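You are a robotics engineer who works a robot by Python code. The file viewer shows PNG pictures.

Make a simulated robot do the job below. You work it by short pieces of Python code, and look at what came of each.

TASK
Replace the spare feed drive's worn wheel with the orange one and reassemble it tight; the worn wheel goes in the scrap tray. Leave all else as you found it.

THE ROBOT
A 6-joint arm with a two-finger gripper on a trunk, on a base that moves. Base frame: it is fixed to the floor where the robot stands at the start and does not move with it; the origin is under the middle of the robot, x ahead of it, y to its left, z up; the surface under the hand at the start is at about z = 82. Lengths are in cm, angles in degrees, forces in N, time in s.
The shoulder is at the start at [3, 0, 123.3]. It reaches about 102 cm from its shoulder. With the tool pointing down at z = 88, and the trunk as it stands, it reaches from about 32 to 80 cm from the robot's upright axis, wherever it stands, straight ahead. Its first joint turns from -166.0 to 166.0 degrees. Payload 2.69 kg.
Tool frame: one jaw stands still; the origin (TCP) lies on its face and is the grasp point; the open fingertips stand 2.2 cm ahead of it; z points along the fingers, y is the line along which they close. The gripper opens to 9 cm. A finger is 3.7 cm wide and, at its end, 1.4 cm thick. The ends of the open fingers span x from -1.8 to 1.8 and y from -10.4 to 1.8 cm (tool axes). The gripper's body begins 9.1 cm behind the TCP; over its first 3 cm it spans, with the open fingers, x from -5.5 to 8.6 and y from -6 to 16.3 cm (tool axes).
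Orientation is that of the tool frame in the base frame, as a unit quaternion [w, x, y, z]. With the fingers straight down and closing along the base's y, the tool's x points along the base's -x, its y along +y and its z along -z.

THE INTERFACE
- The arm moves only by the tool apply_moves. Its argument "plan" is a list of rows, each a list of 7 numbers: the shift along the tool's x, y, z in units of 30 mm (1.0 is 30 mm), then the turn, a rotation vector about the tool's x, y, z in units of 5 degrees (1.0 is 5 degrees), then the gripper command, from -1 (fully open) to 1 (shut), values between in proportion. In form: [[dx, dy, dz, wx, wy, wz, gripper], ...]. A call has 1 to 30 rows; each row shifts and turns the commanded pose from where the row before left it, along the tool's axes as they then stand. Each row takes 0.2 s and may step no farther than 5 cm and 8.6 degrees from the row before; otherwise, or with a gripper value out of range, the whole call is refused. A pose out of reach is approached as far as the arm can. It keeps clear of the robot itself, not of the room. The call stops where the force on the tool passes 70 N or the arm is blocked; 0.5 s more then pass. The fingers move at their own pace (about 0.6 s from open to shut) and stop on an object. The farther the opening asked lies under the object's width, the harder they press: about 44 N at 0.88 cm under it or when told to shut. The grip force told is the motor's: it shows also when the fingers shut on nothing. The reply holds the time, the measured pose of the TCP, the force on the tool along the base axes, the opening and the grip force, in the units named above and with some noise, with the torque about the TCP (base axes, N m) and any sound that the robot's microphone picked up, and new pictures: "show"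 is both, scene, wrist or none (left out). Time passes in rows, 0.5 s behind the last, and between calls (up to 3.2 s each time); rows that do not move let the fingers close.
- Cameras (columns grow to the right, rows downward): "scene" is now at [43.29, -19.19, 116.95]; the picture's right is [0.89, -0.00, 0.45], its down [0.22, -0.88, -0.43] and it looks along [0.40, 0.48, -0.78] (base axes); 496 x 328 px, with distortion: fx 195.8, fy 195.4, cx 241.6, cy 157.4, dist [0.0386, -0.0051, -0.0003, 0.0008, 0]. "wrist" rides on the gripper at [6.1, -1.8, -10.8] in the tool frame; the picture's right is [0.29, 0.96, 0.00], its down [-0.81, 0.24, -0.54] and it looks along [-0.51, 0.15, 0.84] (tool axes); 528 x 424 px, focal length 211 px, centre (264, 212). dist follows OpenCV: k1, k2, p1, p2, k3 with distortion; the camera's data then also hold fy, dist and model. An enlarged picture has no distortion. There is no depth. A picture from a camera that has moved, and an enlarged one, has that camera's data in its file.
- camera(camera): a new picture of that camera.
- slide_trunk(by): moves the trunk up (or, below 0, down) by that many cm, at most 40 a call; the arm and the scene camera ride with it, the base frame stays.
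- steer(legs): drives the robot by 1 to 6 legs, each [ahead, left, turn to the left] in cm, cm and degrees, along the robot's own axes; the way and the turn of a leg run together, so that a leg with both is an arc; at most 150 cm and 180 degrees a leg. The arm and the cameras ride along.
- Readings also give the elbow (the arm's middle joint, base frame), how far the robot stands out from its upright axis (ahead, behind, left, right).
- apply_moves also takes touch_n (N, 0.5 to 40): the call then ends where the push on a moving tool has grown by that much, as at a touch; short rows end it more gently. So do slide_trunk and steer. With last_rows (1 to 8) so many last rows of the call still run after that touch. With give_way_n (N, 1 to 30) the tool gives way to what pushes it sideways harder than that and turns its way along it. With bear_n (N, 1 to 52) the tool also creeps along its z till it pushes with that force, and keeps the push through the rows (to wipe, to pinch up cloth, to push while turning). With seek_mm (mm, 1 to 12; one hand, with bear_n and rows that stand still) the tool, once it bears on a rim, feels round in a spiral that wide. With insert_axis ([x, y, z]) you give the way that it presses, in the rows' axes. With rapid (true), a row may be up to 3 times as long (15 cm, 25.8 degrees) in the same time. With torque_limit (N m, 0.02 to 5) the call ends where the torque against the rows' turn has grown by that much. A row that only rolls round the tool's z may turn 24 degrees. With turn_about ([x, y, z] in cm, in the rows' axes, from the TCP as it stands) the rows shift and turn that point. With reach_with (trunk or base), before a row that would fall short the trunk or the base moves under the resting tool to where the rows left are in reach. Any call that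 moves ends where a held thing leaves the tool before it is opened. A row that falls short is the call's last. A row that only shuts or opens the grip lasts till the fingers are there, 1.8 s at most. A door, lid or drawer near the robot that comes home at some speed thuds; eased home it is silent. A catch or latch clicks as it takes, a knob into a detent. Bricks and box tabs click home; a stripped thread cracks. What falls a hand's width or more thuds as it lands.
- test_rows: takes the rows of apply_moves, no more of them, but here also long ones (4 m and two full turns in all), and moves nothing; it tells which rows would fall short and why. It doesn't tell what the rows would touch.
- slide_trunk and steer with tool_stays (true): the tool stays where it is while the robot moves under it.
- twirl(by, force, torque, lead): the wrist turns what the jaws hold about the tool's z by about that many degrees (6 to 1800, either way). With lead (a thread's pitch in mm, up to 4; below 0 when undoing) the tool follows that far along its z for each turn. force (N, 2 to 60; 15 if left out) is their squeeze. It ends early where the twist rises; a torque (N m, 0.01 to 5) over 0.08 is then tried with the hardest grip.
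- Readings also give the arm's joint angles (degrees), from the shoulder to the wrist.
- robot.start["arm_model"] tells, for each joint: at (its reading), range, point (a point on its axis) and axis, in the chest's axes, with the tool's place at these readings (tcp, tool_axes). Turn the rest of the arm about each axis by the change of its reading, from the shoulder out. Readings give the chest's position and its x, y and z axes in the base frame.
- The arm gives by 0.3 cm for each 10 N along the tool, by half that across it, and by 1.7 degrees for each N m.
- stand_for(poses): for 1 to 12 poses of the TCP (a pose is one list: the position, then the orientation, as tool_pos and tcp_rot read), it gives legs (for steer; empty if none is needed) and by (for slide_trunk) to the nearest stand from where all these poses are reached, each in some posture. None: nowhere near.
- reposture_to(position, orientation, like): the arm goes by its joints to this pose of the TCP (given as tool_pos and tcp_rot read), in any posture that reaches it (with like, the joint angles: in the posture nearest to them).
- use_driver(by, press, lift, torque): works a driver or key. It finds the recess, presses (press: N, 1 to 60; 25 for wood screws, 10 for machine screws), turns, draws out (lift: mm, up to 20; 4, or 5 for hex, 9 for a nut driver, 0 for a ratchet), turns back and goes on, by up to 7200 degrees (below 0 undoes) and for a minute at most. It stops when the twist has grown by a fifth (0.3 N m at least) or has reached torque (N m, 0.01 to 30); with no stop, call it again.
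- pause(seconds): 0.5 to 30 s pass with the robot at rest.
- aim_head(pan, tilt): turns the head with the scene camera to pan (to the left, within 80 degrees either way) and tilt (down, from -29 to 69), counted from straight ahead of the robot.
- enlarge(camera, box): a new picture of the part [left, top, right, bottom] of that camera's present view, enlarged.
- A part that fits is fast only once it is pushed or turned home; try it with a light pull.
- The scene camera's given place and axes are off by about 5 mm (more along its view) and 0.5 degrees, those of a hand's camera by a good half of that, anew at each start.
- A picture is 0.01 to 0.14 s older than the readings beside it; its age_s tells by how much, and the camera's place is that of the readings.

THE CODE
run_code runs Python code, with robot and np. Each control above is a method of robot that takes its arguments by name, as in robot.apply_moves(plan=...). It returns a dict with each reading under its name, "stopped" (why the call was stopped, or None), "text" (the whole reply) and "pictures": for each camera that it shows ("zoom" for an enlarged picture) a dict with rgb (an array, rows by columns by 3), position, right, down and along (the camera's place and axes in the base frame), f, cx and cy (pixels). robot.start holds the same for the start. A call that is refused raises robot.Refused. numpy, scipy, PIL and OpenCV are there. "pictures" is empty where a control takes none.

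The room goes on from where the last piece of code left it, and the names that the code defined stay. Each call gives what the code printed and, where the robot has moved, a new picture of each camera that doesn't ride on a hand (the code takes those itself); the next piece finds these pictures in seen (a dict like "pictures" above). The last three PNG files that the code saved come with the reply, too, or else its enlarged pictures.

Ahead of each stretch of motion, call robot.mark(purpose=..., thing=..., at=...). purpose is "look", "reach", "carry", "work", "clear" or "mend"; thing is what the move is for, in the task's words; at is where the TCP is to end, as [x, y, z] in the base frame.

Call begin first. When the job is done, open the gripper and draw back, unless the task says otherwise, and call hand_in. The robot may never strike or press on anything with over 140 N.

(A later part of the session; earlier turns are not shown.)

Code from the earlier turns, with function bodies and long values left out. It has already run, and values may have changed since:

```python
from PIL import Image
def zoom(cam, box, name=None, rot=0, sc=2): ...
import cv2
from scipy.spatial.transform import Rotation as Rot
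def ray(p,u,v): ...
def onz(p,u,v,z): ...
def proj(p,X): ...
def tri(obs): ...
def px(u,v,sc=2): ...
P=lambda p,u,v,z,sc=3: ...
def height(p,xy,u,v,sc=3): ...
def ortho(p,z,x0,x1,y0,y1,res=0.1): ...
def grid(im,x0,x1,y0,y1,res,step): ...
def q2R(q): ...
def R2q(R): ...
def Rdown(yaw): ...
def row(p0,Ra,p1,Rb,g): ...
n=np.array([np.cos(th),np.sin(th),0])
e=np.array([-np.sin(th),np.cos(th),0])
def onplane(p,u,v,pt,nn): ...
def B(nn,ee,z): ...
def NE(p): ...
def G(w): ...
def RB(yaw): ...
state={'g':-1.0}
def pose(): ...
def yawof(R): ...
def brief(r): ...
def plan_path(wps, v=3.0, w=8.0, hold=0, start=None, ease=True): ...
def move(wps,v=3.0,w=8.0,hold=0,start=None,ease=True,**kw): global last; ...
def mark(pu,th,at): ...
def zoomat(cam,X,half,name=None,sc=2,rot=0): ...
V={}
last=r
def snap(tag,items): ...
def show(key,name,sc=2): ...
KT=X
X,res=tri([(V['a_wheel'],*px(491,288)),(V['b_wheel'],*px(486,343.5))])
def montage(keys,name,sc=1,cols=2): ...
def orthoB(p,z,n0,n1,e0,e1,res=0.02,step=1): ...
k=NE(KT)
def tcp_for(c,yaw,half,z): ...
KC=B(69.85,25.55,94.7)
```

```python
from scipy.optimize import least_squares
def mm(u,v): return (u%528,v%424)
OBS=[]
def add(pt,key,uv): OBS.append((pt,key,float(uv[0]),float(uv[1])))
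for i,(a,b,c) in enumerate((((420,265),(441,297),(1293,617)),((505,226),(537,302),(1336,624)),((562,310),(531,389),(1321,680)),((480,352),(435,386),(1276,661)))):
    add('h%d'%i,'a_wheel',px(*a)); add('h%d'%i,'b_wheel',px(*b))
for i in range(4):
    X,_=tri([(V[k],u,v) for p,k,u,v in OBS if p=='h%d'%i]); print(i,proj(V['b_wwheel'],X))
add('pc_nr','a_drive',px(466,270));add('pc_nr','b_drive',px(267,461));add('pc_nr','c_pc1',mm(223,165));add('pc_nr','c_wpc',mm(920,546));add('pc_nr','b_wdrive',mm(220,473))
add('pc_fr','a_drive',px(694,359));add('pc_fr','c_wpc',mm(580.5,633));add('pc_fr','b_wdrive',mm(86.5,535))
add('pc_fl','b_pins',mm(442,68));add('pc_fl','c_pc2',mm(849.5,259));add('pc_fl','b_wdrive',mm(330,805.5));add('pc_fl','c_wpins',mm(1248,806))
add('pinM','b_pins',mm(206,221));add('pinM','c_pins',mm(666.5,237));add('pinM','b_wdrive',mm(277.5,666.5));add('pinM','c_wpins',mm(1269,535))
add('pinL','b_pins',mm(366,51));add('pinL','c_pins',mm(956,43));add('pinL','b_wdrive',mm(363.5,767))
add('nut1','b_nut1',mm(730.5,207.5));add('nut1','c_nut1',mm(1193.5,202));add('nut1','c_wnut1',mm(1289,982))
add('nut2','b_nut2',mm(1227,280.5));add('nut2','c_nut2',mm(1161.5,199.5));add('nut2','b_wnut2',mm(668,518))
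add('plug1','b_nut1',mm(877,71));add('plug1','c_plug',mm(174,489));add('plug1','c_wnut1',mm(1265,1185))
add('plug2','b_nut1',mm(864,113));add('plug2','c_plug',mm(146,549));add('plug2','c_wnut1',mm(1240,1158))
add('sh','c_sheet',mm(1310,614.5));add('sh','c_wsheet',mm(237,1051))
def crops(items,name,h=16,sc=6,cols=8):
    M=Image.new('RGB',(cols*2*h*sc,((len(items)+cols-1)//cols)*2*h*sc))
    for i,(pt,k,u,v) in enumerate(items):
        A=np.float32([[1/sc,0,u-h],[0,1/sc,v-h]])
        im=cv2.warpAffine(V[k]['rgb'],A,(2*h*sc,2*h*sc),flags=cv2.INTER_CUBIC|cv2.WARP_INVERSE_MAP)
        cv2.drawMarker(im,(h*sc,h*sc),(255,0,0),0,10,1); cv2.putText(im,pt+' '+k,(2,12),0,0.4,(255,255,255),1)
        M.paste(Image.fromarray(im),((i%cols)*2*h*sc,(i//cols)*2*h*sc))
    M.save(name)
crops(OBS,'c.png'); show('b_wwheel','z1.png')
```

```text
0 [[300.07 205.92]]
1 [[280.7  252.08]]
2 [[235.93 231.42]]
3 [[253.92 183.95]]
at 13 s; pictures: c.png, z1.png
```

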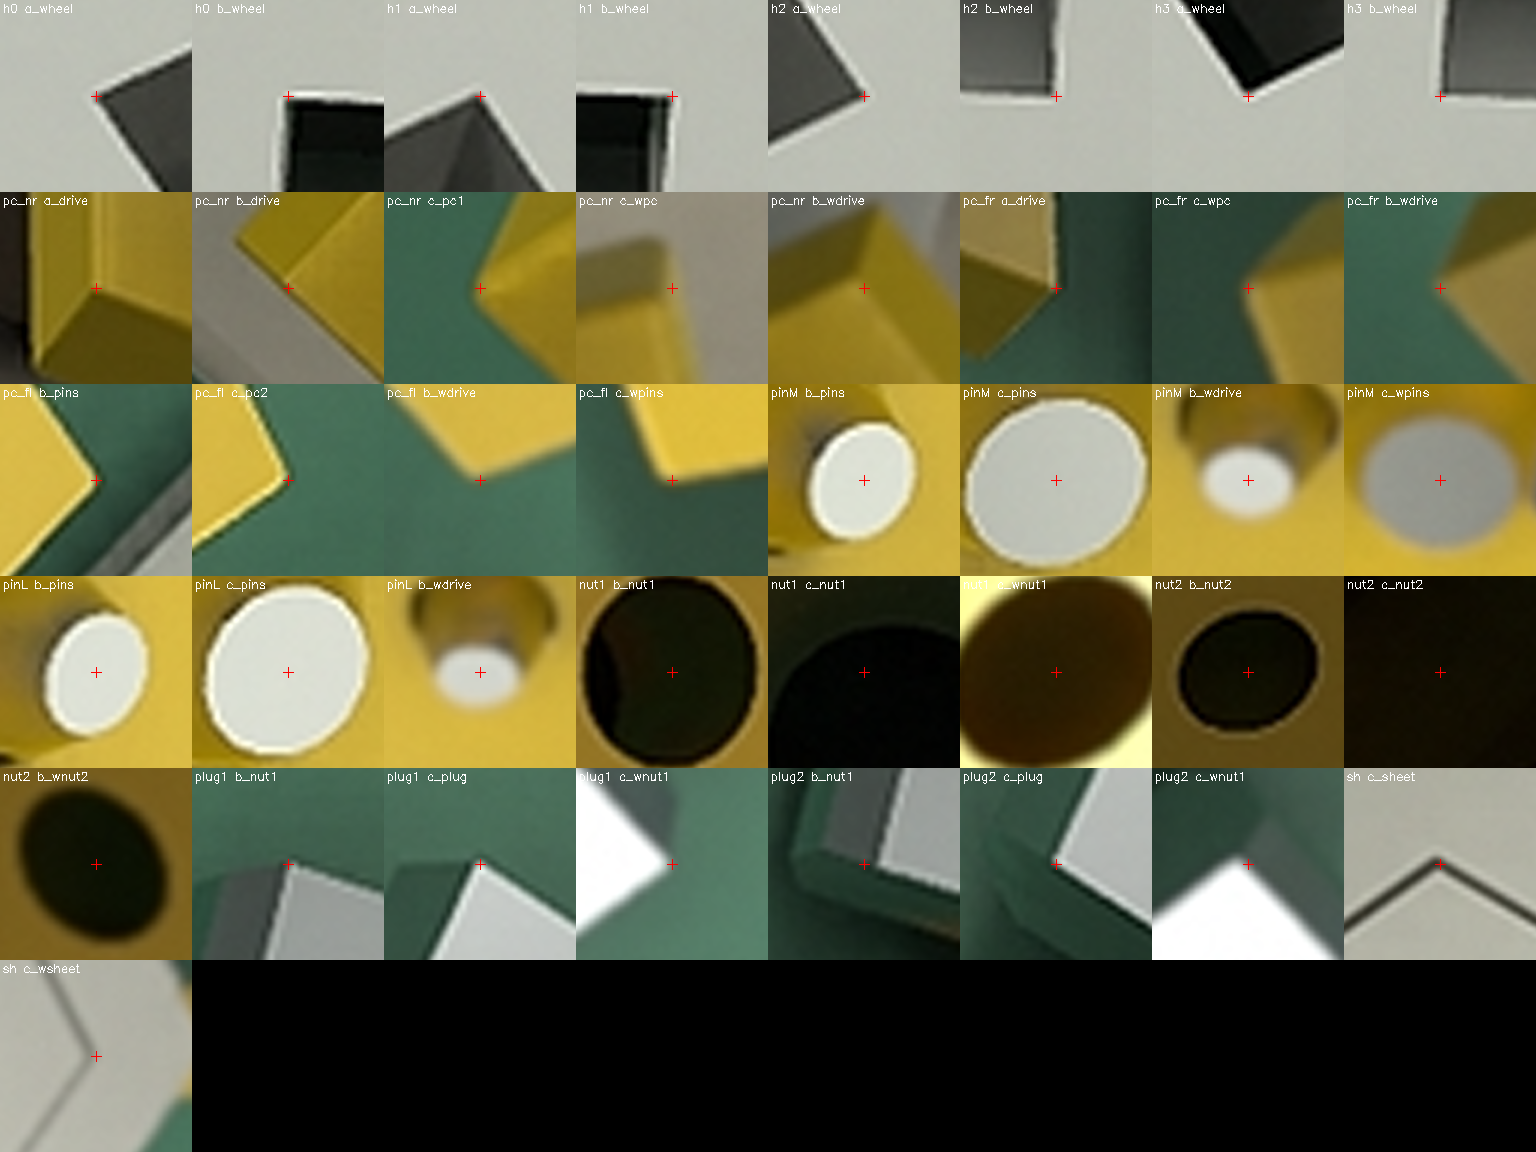

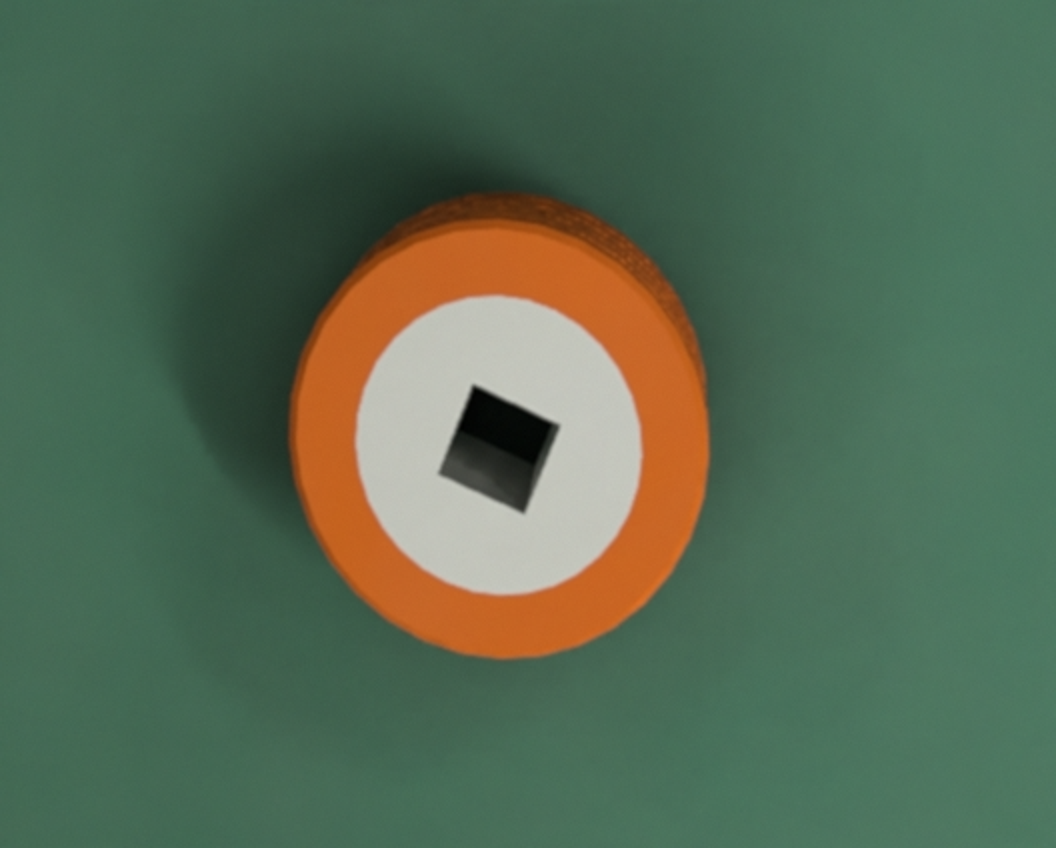

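```python
for i,c in enumerate(((561,425),(524.5,514),(438,473),(473,384))): add('h%d'%i,'b_wwheel',px(*c))
OBS=[(p,k,u+2,v+.5) if (p,k)==('plug2','b_nut1') else (p,k,u-1,v+.5) if (p,k)==('pc_fl','c_wpins') else (p,k,u-1,v-1) if (p,k) in (('plug2','c_wnut1'),('pc_nr','b_wdrive')) else (p,k,u,v) for p,k,u,v in OBS]
CAL={'scene':np.zeros(6),'wrist':np.zeros(6)}
def cor(p,c=None):
    c=CAL[p['cam']] if c is None else c
    M=np.stack([p['right'],p['down'],p['along']],1)
    M2=M@Rot.from_rotvec(np.radians(c[3:6])).as_matrix()
    q=dict(p); q['position']=p['position']+M@c[:3]; q['right'],q['down'],q['along']=M2.T
    return q
PT={}
def bundle(verbose=True):
    names=sorted({o[0] for o in OBS})
    X0=[tri([(V[k],u,v) for p,k,u,v in OBS if p==nm])[0] for nm in names]
    def f(x):
        c={'scene':x[:6],'wrist':x[6:12]}; X=x[12:].reshape(-1,3); out=[]
        for p,k,u,v in OBS:
            q=cor(V[k],c[V[k]['cam']]); out+=list((proj(q,X[names.index(p)])[0]-[u,v])/(0.7+q['f']*0.0003))
        out+=list(x[:3]/0.5)+list(x[3:6]/0.5)+list(x[6:9]/0.3)+list(x[9:12]/0.3)
        return np.array(out)
    s=least_squares(f,np.r_[np.zeros(12),np.ravel(X0)],loss='soft_l1')
    CAL['scene']=s.x[:6];CAL['wrist']=s.x[6:12]
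    sd=np.sqrt(np.diag(np.linalg.inv(s.jac.T@s.jac)))
    print('cal',s.x[:6],s.x[6:12],'sd',sd[:12],'rms',np.sqrt(np.mean(s.fun[:-12]**2)))
    for i,nm in enumerate(names):
        PT[nm]=s.x[12+3*i:15+3*i]
        if verbose: print(nm,NE(PT[nm]),sd[12+3*i:15+3*i])
    for o,rr in zip(OBS,s.fun[:-12].reshape(-1,2)):
        if np.linalg.norm(rr)>2.5: print('  big',o,rr)
bundle()
Image.fromarray(np.hstack([orthoB(cor(V[k]),94.5,66.5,73.5,22,29,0.01) for k in ('b_knob','c_wknob')])).save('o.png')
```

```text
cal [-0.34  0.21  0.89  0.16  0.28  0.06] [ 0.26 -0.17 -0.25  0.05  0.11 -0.06] sd [0.11 0.13 0.31 0.15 0.11 0.19 0.21 0.12 0.28 0.11 0.13 0.2 ] rms 0.5557107215767764
h0 [56.49 15.31 84.47] [0.21 0.05 0.3 ]
h1 [57.5  16.07 84.47] [0.21 0.05 0.3 ]
h2 [58.26 15.06 84.49] [0.22 0.05 0.3 ]
h3 [57.26 14.3  84.49] [0.22 0.05 0.3 ]
nut1 [57.72 33.76 83.26] [0.18 0.06 0.3 ]
nut2 [67.95  8.7  83.25] [0.25 0.07 0.31]
pc_fl [72.56 38.6  91.39] [0.2  0.1  0.28]
pc_fr [72.6  23.67 91.37] [0.22 0.07 0.28]
pc_nr [67.39 23.65 91.38] [0.21 0.06 0.28]
pinL [70.01 36.93 91.86] [0.21 0.1  0.29]
pinM [69.98 31.12 91.9 ] [0.2  0.08 0.28]
plug1 [58.28 39.77 82.48] [0.17 0.07 0.31]
plug2 [58.9  38.78 82.46] [0.17 0.07 0.31]
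sh [82.32 57.23 82.6 ] [0.25 0.2  0.32]
  big ('pc_fl', 'c_wpins', 191.0, 382.5) [ 0.49 -2.8 ]
at 13 s; pictures: o.png
```

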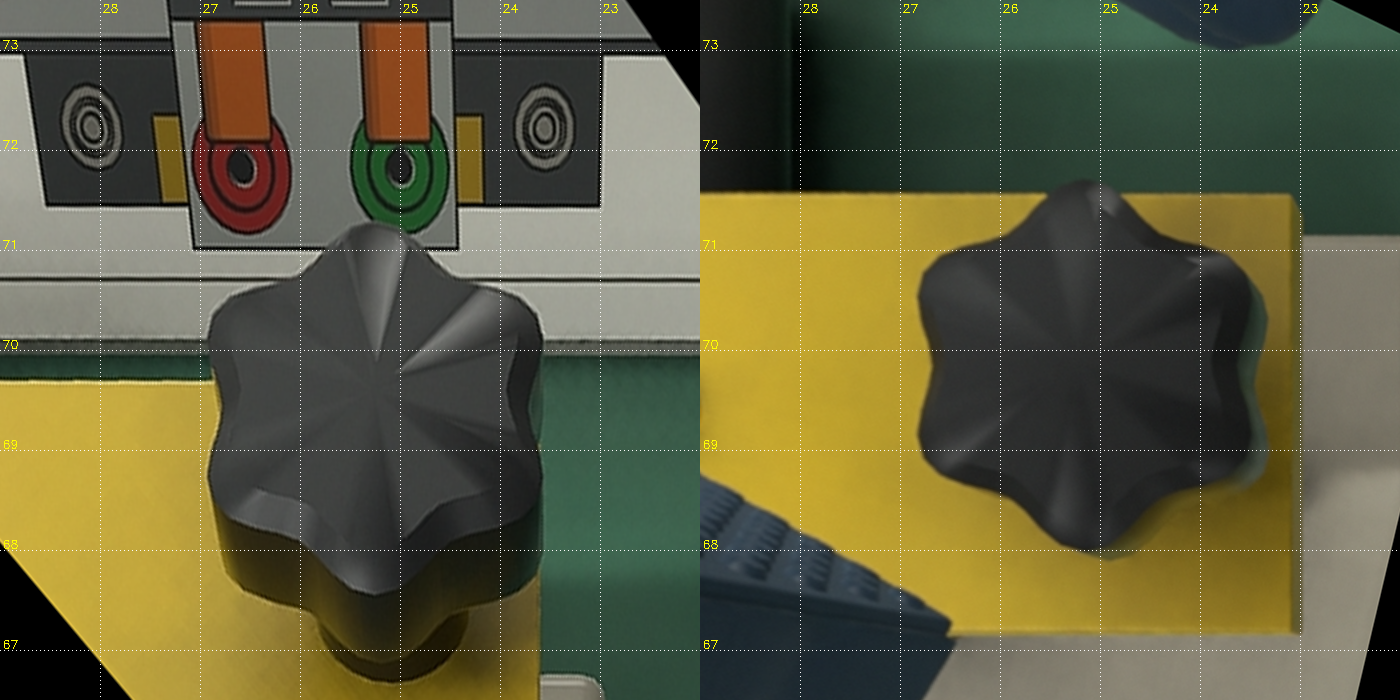

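```python
KC=B(69.95,25.31,94.1)
r=move([(tcp_for(KC,60,2.15,97),RB(60),G(4.8)),(tcp_for(KC,60,2.1,94.45),RB(60),G(4.8))],v=1.5,hold=2,touch_n=6)
print(NE(state['cmd'][0]))
snap('d',[('wknob','wrist',KC,60),('pins','scene',PT['pinL'],50)])
Image.fromarray(orthoB(cor(V['d_wknob']),93.9,66,74,21.3,29.3,0.01)).save('o.png')
show('d_wknob','z1.png')
```

```text
t 15.9 NE [68.27 26.37 94.63] yaw 59.9 tilt [ 0.21 -0.27] F [0.  0.  0.1] T [ 0.02 -0.    0.02] open 4.78 ff 0.1 stop None
    mean force: [-0.28, -0.2, -0.31]
    joint angles: [-2.5, 46.7, 0.0, 101.0, -0.5, 31.9, -57.0]
    joints allow a turn about the tool's z of: [230.0, -110.0]
[68.13 26.36 94.45]
at 16 s; pictures: scene, o.png, z1.png
```

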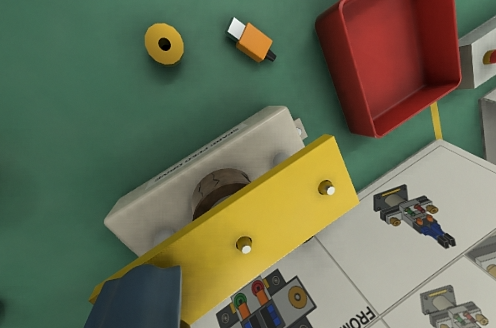

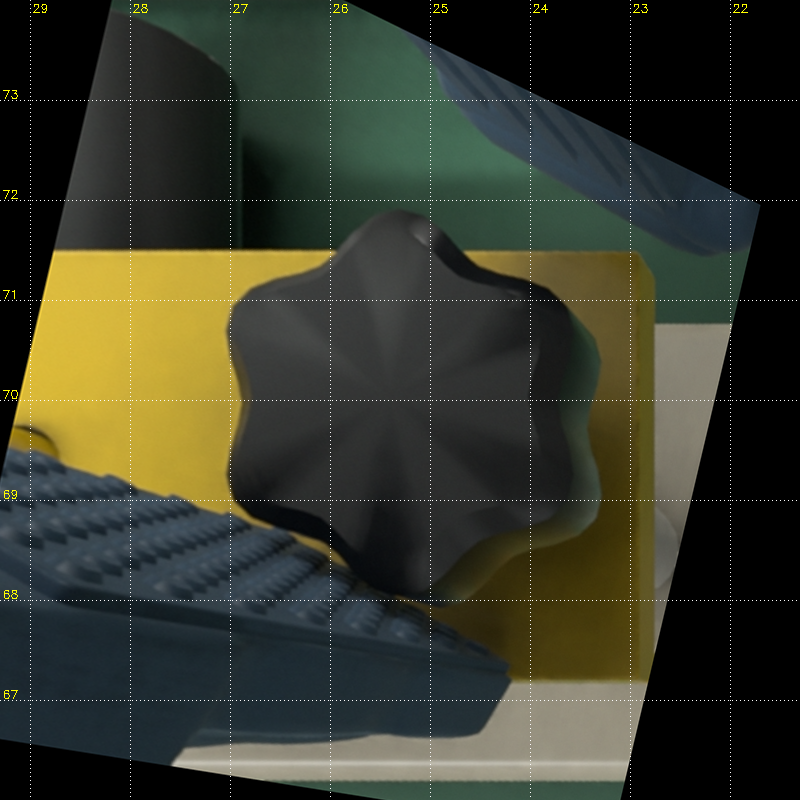

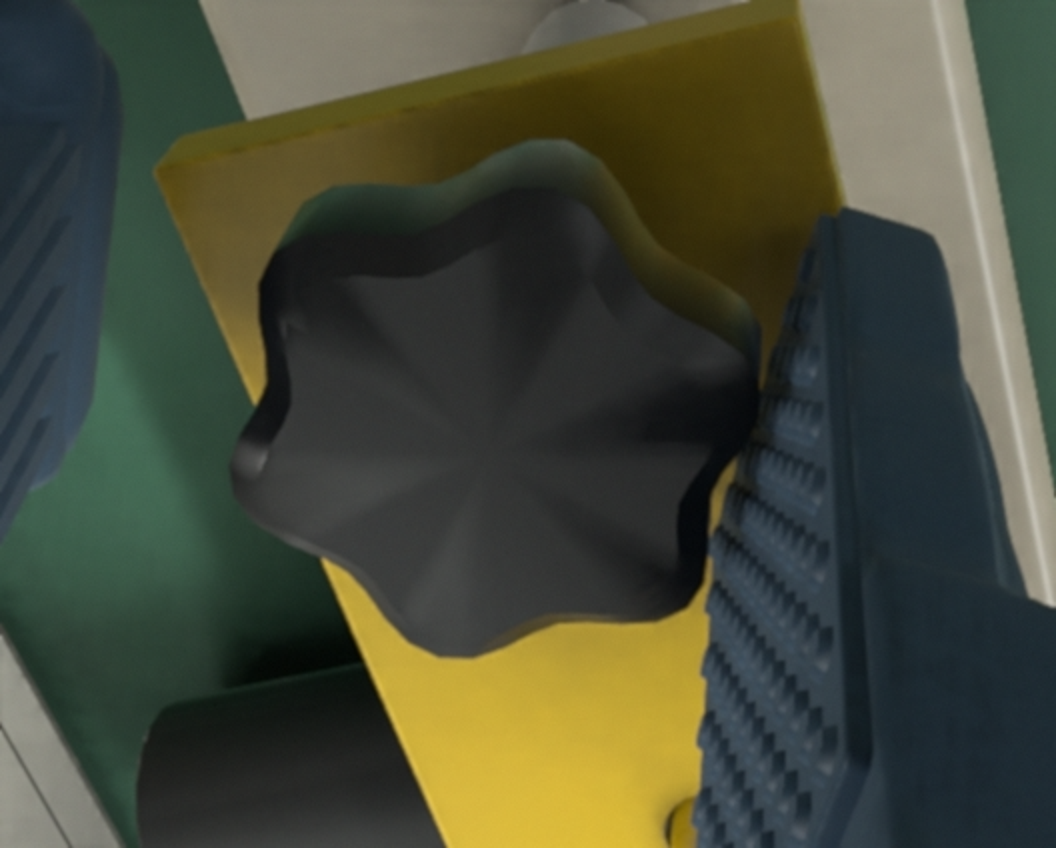

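```python
def rows(plan,**kw):
    global last
    r=robot.apply_moves(plan=[[float(x) for x in a] for a in plan],**kw); last=r; state['g']=plan[-1][6]; brief(r); return r
def intool(X):
    p,R=pose(); return R.inv().apply(np.array(X)-p)
print(intool(KC))
r=rows([[0,-0.06/3,0.02/3,0,0,0,G(4.8)]]*9,touch_n=2.5)
print(intool(KC), pose()[1].inv().apply(r['wrist_force']))
```

```text
[ 0.08 -1.98  0.54]
t 17.3 NE [68.33 26.34 94.63] yaw 59.9 tilt [ 0.21 -0.27] F [0.04 0.22 0.  ] T [-0.02  0.01  0.01] open 4.78 ff 0.2 stop stopped in row 4: the force on the tool changed by as much as was asked; the commanded pose now lies on the row's line, as far along as the tool got
    joint angles: [-2.5, 46.8, 0.0, 100.8, -0.5, 31.9, -57.1]
    joints allow a turn about the tool's z of: [230.0, -110.0]
    stopped in row 4: the force on the tool changed by as much as was asked; the commanded pose now lies on the row's line, as far along as the tool got
[ 0.08 -1.91  0.54] [-0.21  0.08 -0.  ]
at 17 s; pictures: scene
```

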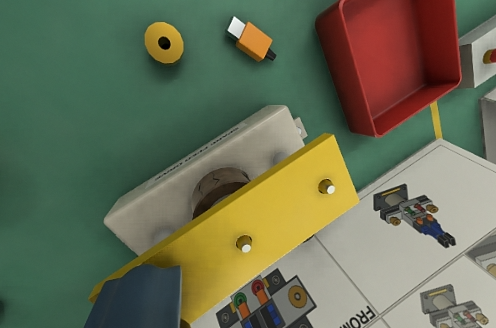

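```python
r=rows([[0,0,0,0,0,0,G(3.9)],[0,0,0,0,0,0,G(3.0)],[0,0,0,0,0,0,G(2.2)],[0,0,0,0,0,0,G(2.2)]])
def ft(r=None):
    r=r or last; R=pose()[1].inv(); print('tool F',R.apply(r['wrist_force']),'T',R.apply(r['wrist_torque']))
print(intool(KC)); ft()
snap('e',[('wknob','wrist',KC,70)]); show('e_wknob','z1.png'); show('e_wrist','w.png')
```

```text
t 19.1 NE [68.42 26.33 94.76] yaw 60.0 tilt [-0.02 -0.16] F [2.93 0.67 0.9 ] T [ 0.13  0.24 -0.01] open 3.41 ff 42.5 stop None
    mean force: [0.89, -0.11, 0.44]
    joint angles: [-2.5, 46.8, 0.0, 100.5, -0.2, 32.4, -57.3]
    joints allow a turn about the tool's z of: [230.0, -110.0]
[ 0.12 -1.84  0.66]
tool F [-2.04 -2.21 -0.9 ] T [-0.27  0.01  0.01]
at 19 s; pictures: scene, z1.png, w.png
```

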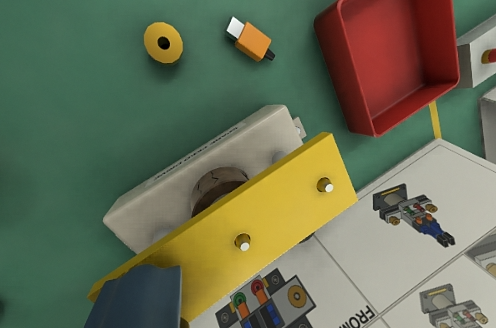

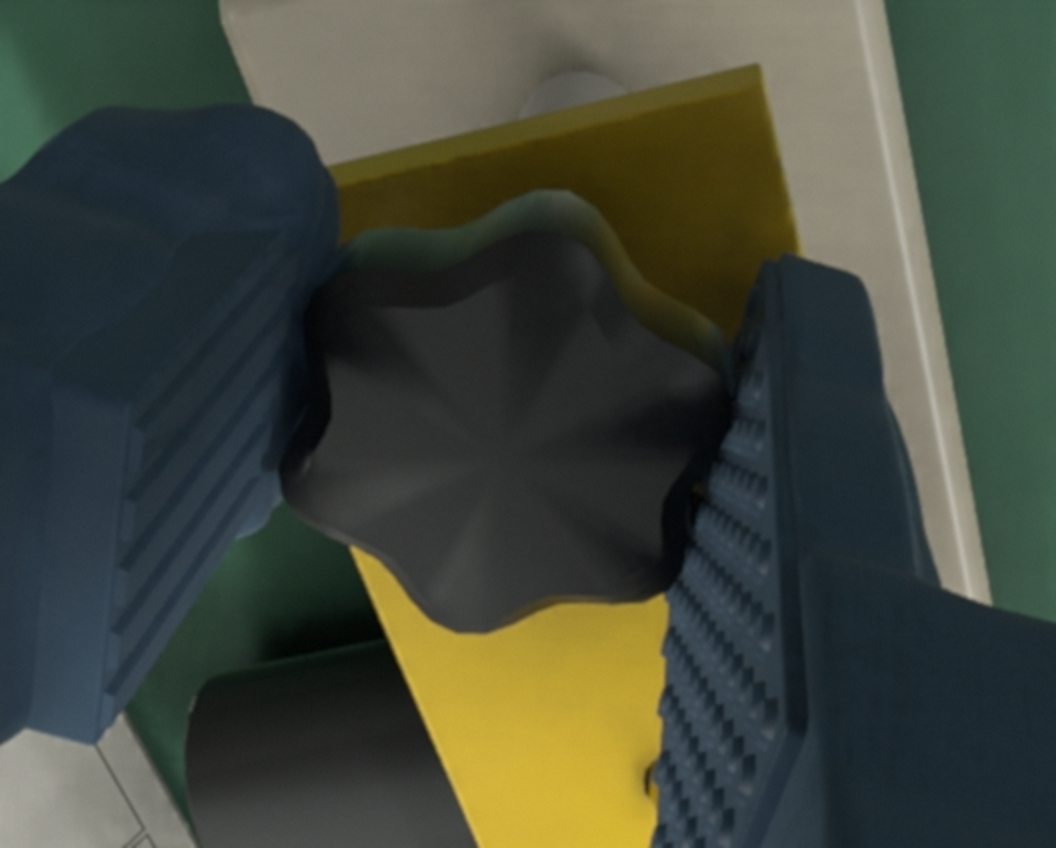

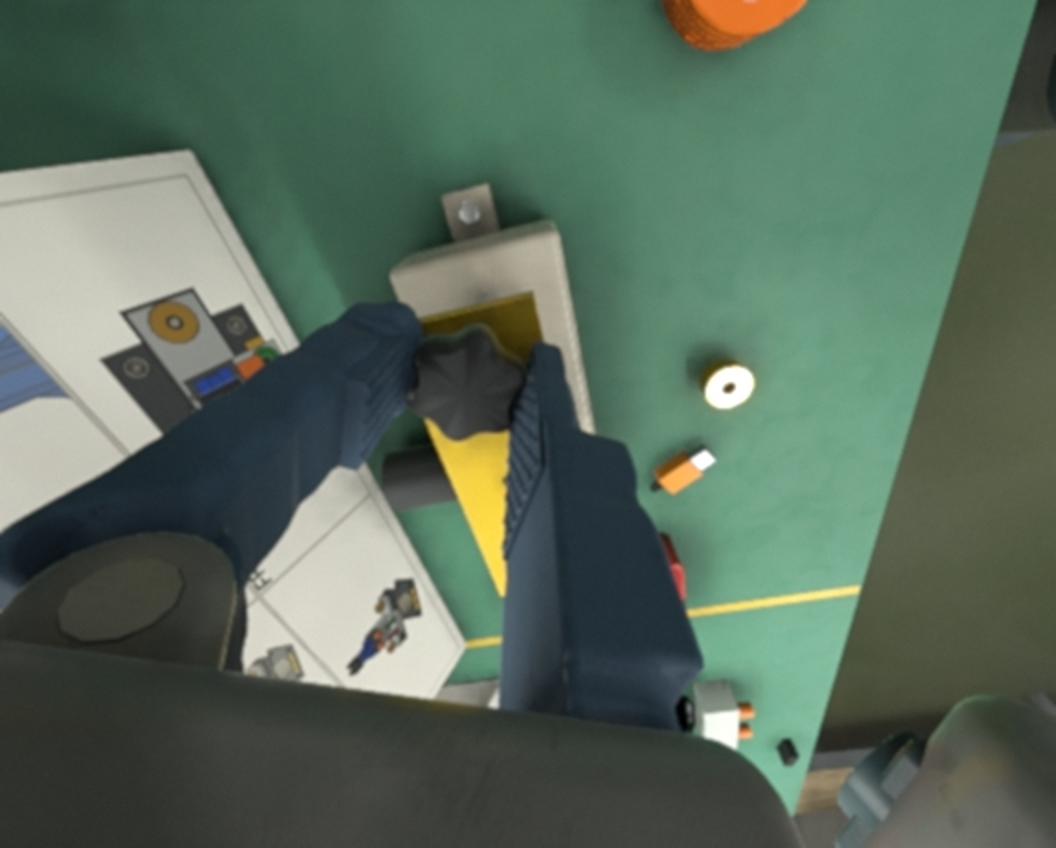

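```python
mark('work','star knob (unscrew)',pose()[0])
KA=[0.08,-1.75,0]
r=rows([[0,0,0,0,0,-2/5,1]]*3,turn_about=KA,torque_limit=2.0); ft()
```

```text
t 20.0 NE [68.22 26.22 94.64] yaw 65.9 tilt [ 0.06 -0.25] F [ 0.98 -1.9   0.9 ] T [ 0.07  0.24 -0.06] open 3.41 ff 42.3 stop None
    joint angles: [-2.3, 46.8, 0.0, 100.7, -0.3, 32.3, -63.5]
    joints allow a turn about the tool's z of: [230.0, -110.0]
tool F [ 1.33 -1.68 -0.89] T [-0.25  0.03  0.06]
at 20 s; pictures: scene
```

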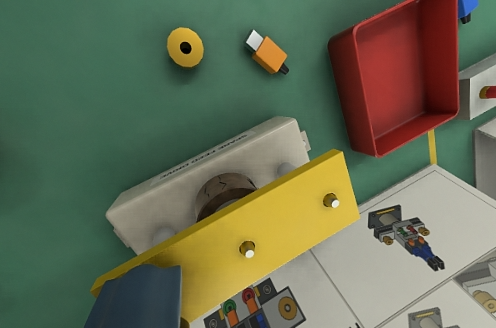

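```python
snap('f',[('wknob','wrist',KC,60)])
r=robot.twirl(by=-354,force=25,lead=-1.5); last=r; brief(r); state['g']=G(r['opening']); print(intool(KC))
snap('g',[('wknob','wrist',KC,60)])
Image.fromarray(np.hstack([orthoB(cor(V[k]),93.9,66.5,73.5,22,29,0.01) for k in ('f_wknob','g_wknob')])).save('o.png'); show('g_wrist','w.png')
```

```text
t 45.6 NE [66.41 24.52 93.94] yaw 178.8 tilt [ 0.11 -2.53] F [-1.59  0.78  1.9 ] T [-0.02 -0.06 -0.02] open 0.0 ff 34.0 stop the grip shut on nothing
    mean force: [-0.75, 0.86, 1.02]
    joint angles: [-1.7, 45.8, 0.0, 104.6, -5.1, 29.4, -172.6]
    fingers rolled: -95.0
    strokes: 4
    stopped: the grip shut on nothing
[ 3.52 -0.86 -0.19]
at 46 s; pictures: scene, o.png, w.png
```

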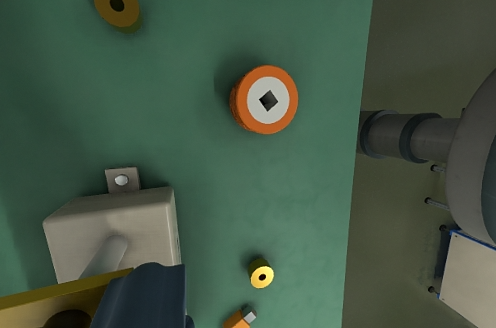

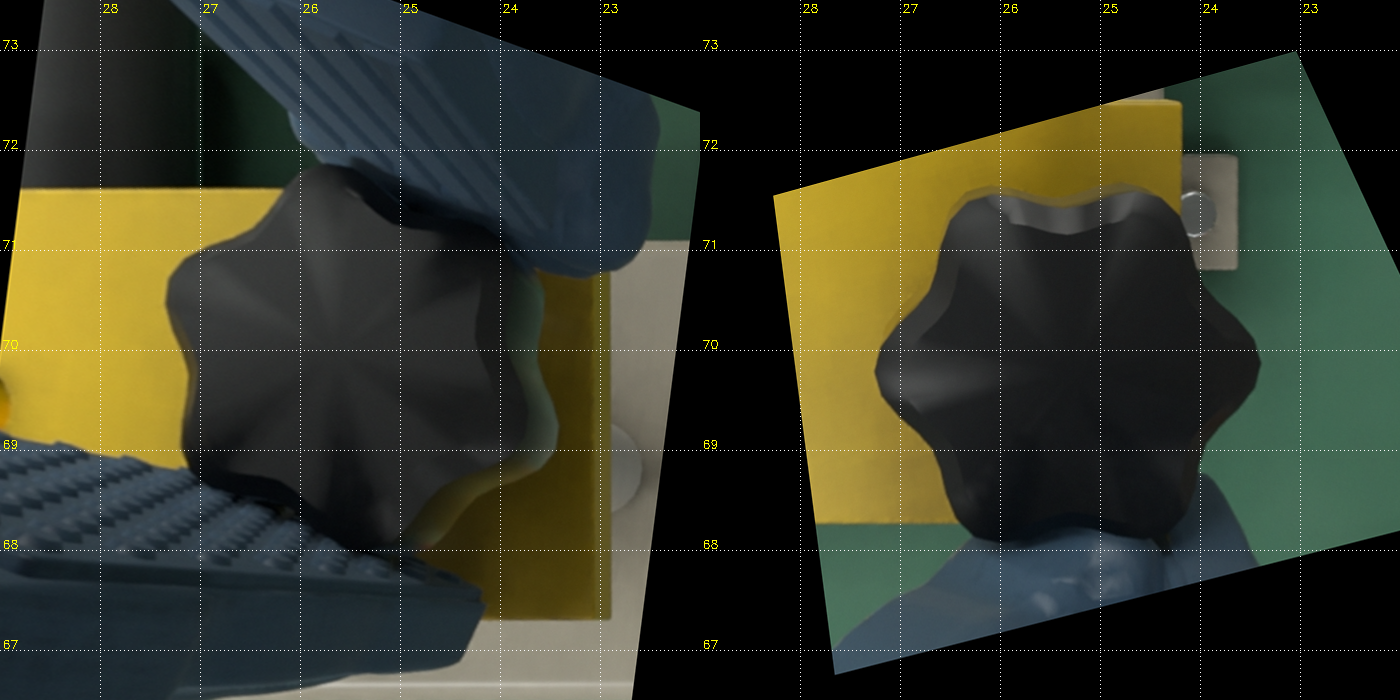

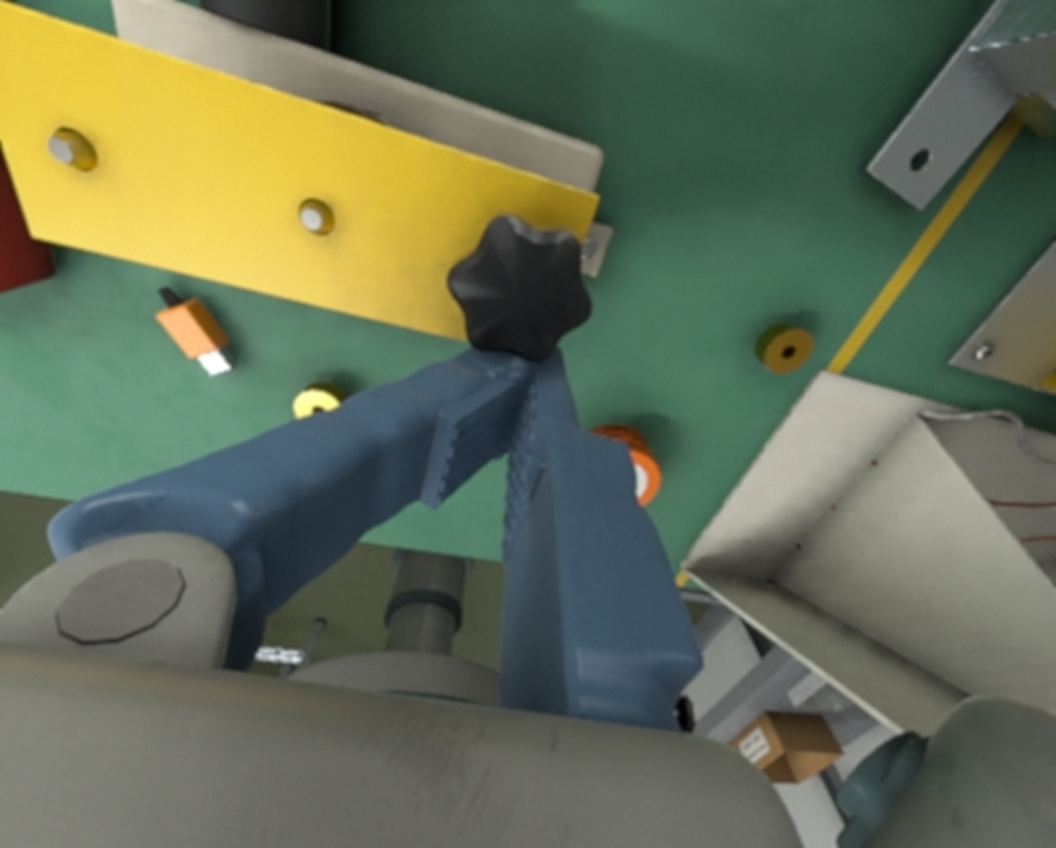

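```python
def autosnap(tag,pts,half={'scene':42,'wrist':44}):
    items=[]
    for cam in ('scene','wrist'):
        p=robot.camera(camera=cam)['pictures'][cam]; p['cam']=cam; p['tool']=pose(); V[tag+'_'+cam]=p
        H,W=p['rgb'].shape[:2]
        for nm in pts:
            u,v=proj(cor(p),PT[nm])[0]
            if (PT[nm]-p['position'])@p['along']>0 and 6<u<W-6 and 6<v<H-6:
                k=tag+'_'+cam[0]+nm; V[k]=zoomat(cam,PT[nm],half[cam]); u,v=proj(cor(V[k]),PT[nm])[0]; items.append((nm,k,u,v))
    return items
it=autosnap('g',list(PT))
crops(it,'c.png',h=48,sc=3,cols=5)
for i,a in enumerate(it): print(i,a)
```

```text
0 ('h0', 'g_sh0', np.float64(271.9759084436275), np.float64(133.90237812511737))
1 ('h1', 'g_sh1', np.float64(271.44454086945404), np.float64(137.12735820647168))
2 ('h2', 'g_sh2', np.float64(267.34792797461233), np.float64(132.90923607333082))
3 ('h3', 'g_sh3', np.float64(275.1825849903503), np.float64(130.31906232165795))
4 ('nut1', 'g_snut1', np.float64(262.5212101462127), np.float64(185.47847093709993))
5 ('pc_nr', 'g_spc_nr', np.float64(216.4980683303478), np.float64(206.19613131506821))
6 ('plug1', 'g_splug1', np.float64(262.9020772812411), np.float64(259.2444319359173))
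7 ('plug2', 'g_splug2', np.float64(261.2177890698192), np.float64(226.37202082598844))
8 ('h0', 'g_wh0', np.float64(245.88804258472078), np.float64(219.2984419352838))
9 ('h1', 'g_wh1', np.float64(248.3419376635044), np.float64(220.20888023478204))
10 ('h2', 'g_wh2', np.float64(246.20674428343318), np.float64(220.4255316287618))
11 ('h3', 'g_wh3', np.float64(248.85899212241492), np.float64(219.81174717122732))
12 ('nut1', 'g_wnut1', np.float64(254.22011224765606), np.float64(223.0163381377318))
13 ('nut2', 'g_wnut2', np.float64(237.94952761674517), np.float64(225.34661852051383))
14 ('pc_fr', 'g_wpc_fr', np.float64(231.01817860204906), np.float64(247.49420418167347))
15 ('pc_nr', 'g_wpc_nr', np.float64(238.05924382566707), np.float64(232.11891391843204))
16 ('pinL', 'g_wpinL', np.float64(191.26604132571515), np.float64(253.64958449422306))
17 ('pinM', 'g_wpinM', np.float64(249.58381550394301), np.float64(245.12377593510348))
18 ('plug1', 'g_wplug1', np.float64(256.85801566400676), np.float64(223.73029353265756))
19 ('plug2', 'g_wplug2', np.float64(258.3534426766952), np.float64(223.86211857974737))
at 46 s; pictures: c.png
```

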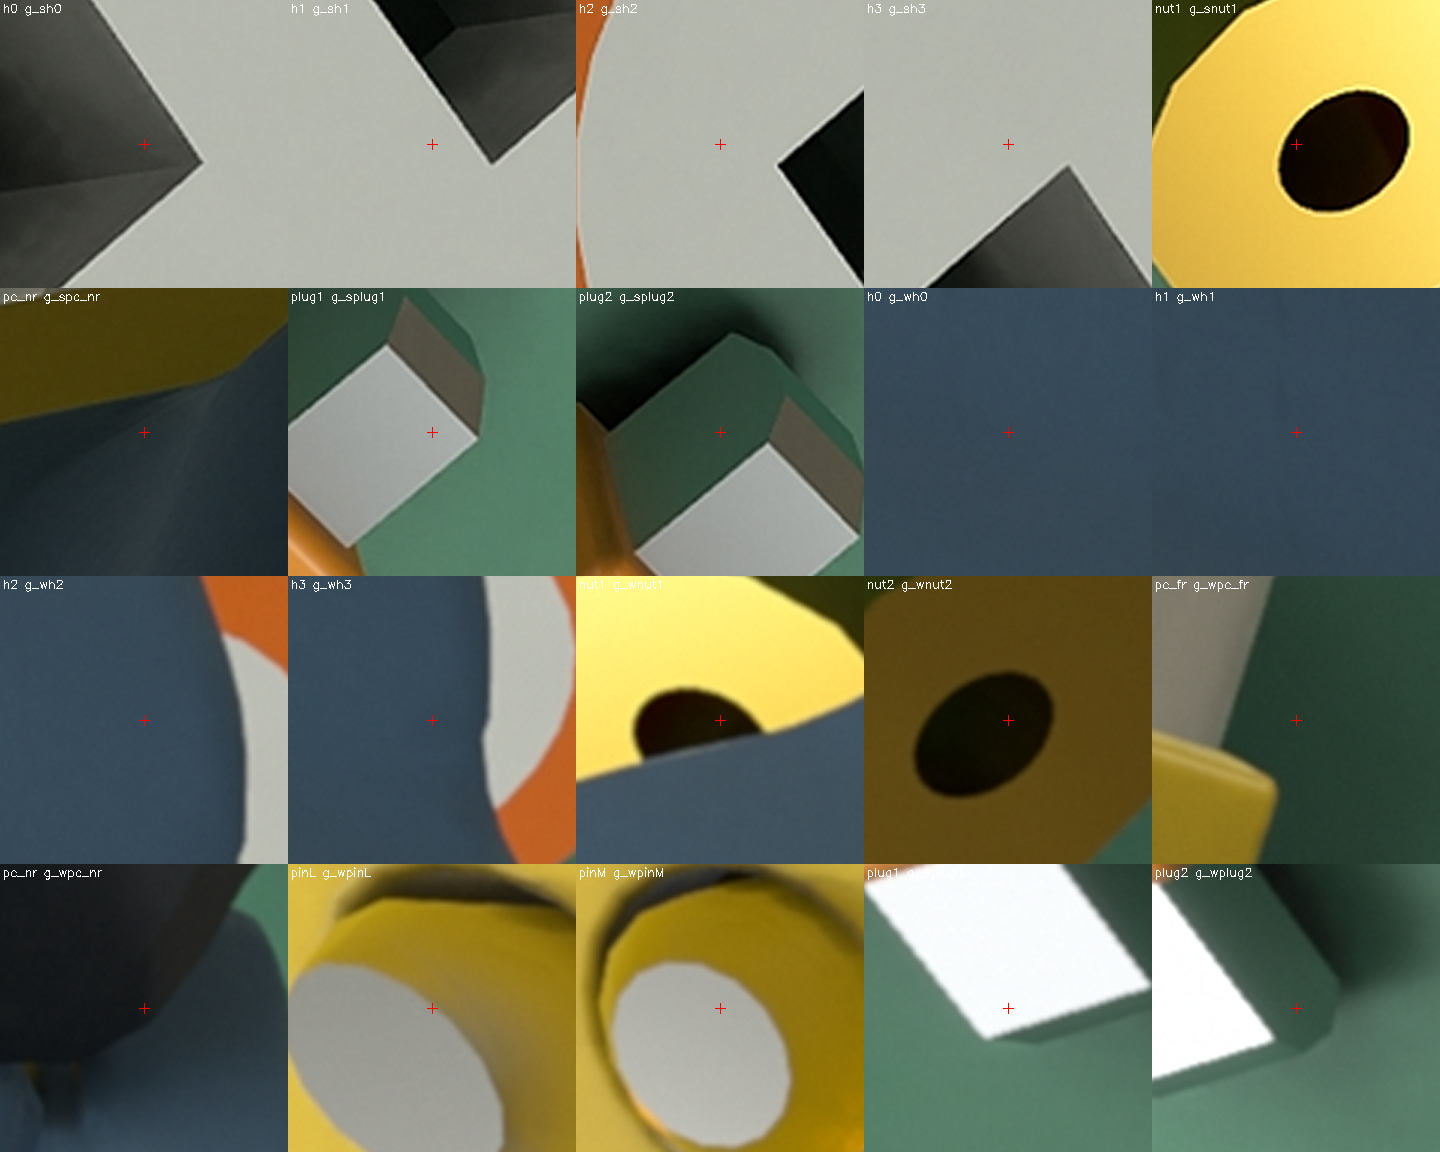

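```python
def pick(it,d,h=48,sc=3,cols=5):
    for i,(x,y) in d.items():
        nm,k,u,v=it[i]; add(nm,k,(u+(x-(i%cols)*2*h*sc-h*sc)/sc, v+(y-(i//cols)*2*h*sc-h*sc)/sc))
pick(it,{0:(204,162),1:(492,165),2:(777,165),3:(1068,165),4:(1344,151),6:(479,438),7:(769,442),13:(984,734),14:(1278,786),16:(394,1070),17:(701,1054),18:(986,1041),19:(1275,1040)})
bundle()
KC=2*PT['pinM']-PT['pinL']; print(NE(KC))
Image.fromarray(np.hstack([orthoB(cor(V[k]),94.2,66.5,73.5,22,29,0.0125) for k in ('b_knob','d_wknob','g_wknob')])).save('o.png')
```

```text
cal [-0.37  0.19  0.72  0.23  0.2   0.19] [ 0.31 -0.14 -0.31  0.05  0.18  0.1 ] sd [0.04 0.03 0.08 0.05 0.06 0.04 0.02 0.05 0.07 0.06 0.05 0.06] rms 0.9906614321914694
h0 [56.32 15.33 84.73] [0.02 0.02 0.08]
h1 [57.33 16.09 84.71] [0.02 0.02 0.07]
h2 [58.09 15.09 84.71] [0.02 0.01 0.07]
h3 [57.09 14.33 84.73] [0.02 0.02 0.08]
nut1 [57.59 33.74 83.46] [0.02 0.02 0.08]
nut2 [67.77  8.69 83.4 ] [0.03 0.04 0.09]
pc_fl [72.47 38.56 91.5 ] [0.05 0.03 0.09]
pc_fr [72.44 23.62 91.59] [0.02 0.02 0.07]
pc_nr [67.25 23.63 91.54] [0.01 0.01 0.07]
pinL [69.9  36.89 92.  ] [0.02 0.02 0.08]
pinM [69.88 31.08 91.99] [0.02 0.01 0.07]
plug1 [58.16 39.76 82.65] [0.02 0.03 0.07]
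plug2 [58.78 38.76 82.65] [0.02 0.03 0.07]
sh [82.22 57.14 82.72] [0.15 0.12 0.15]
  big ('pc_fr', 'b_wdrive', 86.5, 111.0) [-2.3  1.2]
  big ('pc_fl', 'c_wpins', 191.0, 382.5) [ 0.69 -2.71]
  big ('nut1', 'c_wnut1', 233.0, 134.0) [ 4.31 -0.75]
  big ('plug1', 'c_wnut1', 209.0, 337.0) [ 2.52 -0.47]
  big ('nut2', 'g_wnut2', 229.94952761674517, 230.0132851871805) [-0.67  4.22]
[69.87 25.27 91.98]
at 46 s; pictures: o.png
```

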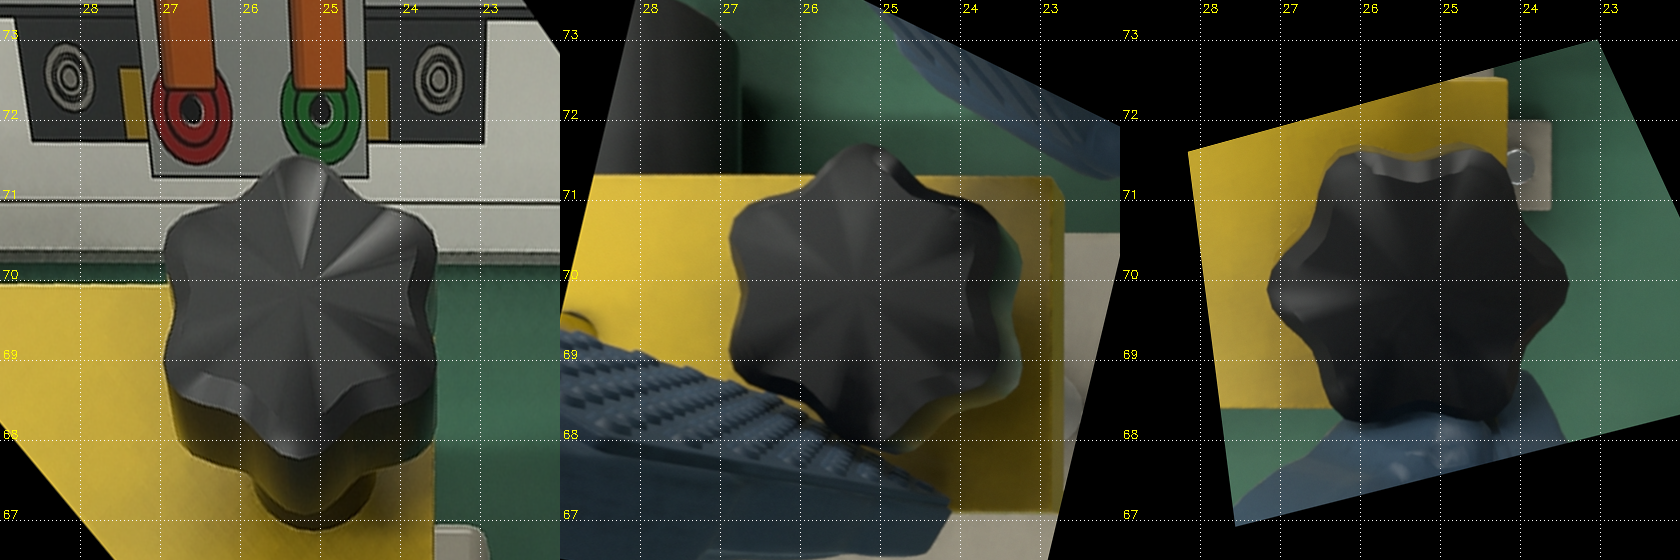

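```python
KC=B(69.87,25.27,94.2)
mark('mend','star knob (regrip)',tcp_for(KC,-150.5,1.75,94.7))
r=move([(B(66.0,24.4,95),RB(174),G(0)),(B(66.3,24.2,97.3),RB(165),G(2)),(tcp_for(KC,150,2.3,97.4),RB(150),G(5))],v=1.8)
ka=intool(KC); ka[2]=0; print(ka)
def roll_rows(deg,g,step=20,dz=0):
    N=int(np.ceil(abs(deg)/step)); ws=np.r_[0.33,0.67,np.ones(max(N-2,0)),0.67,0.33]; ws/=ws.sum()
    return [[0,0,dz*w/3,0,0,deg*w/5,g] for w in ws]
d=(yawof(pose()[1])-(-150.5))
try:
    r=rows(roll_rows(d,G(5)),turn_about=[float(x) for x in ka])
except robot.Refused as ex: print('refused',ex)
print(intool(KC))
```

```text
t 47.2 NE [68.62 23.18 97.49] yaw 149.8 tilt [0. 0.] F [0.01 0.32 0.5 ] T [-0.01 -0.01  0.03] open 5.01 ff 0.1 stop None
    joint angles: [0.8, 43.8, 0.0, 100.6, 0.0, 35.3, -150.7]
    joints allow a turn about the tool's z of: [320.0, -20.0]
[ 0.03 -2.44  0.  ]
refused row 2 steps farther than a row can; nothing moved
[ 0.03 -2.44  3.29]
at 47 s; pictures: scene
```

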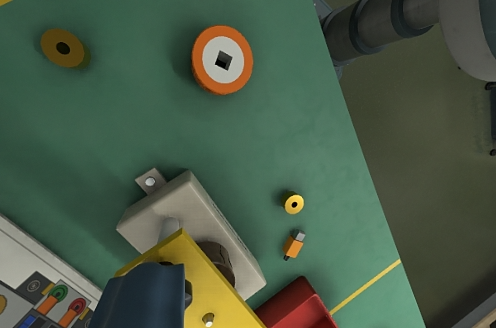

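```python
r=rows(roll_rows(d,G(5),16),turn_about=[float(x) for x in ka],rapid=True)
print(intool(KC))
it=autosnap('h',list(PT)); crops(it,'c.png',h=48,sc=3,cols=5)
snap('h',[('wknob','wrist',KC,60)])
Image.fromarray(orthoB(cor(V['h_wknob']),94.1,66.5,73.5,22,29,0.01)).save('o.png')
```

```text
t 51.8 NE [70.9  23.07 97.57] yaw -150.9 tilt [-0.09  0.21] F [ 0.07  0.12 -1.3 ] T [-0.02 -0.04 -0.04] open 5.01 ff 0.1 stop None
    joint angles: [0.8, 46.2, 0.0, 95.3, 0.2, 38.4, 149.8]
    joints allow a turn about the tool's z of: [20.0, -320.0]
[ 0.17 -2.41  3.38]
at 52 s; pictures: scene, c.png, o.png
```

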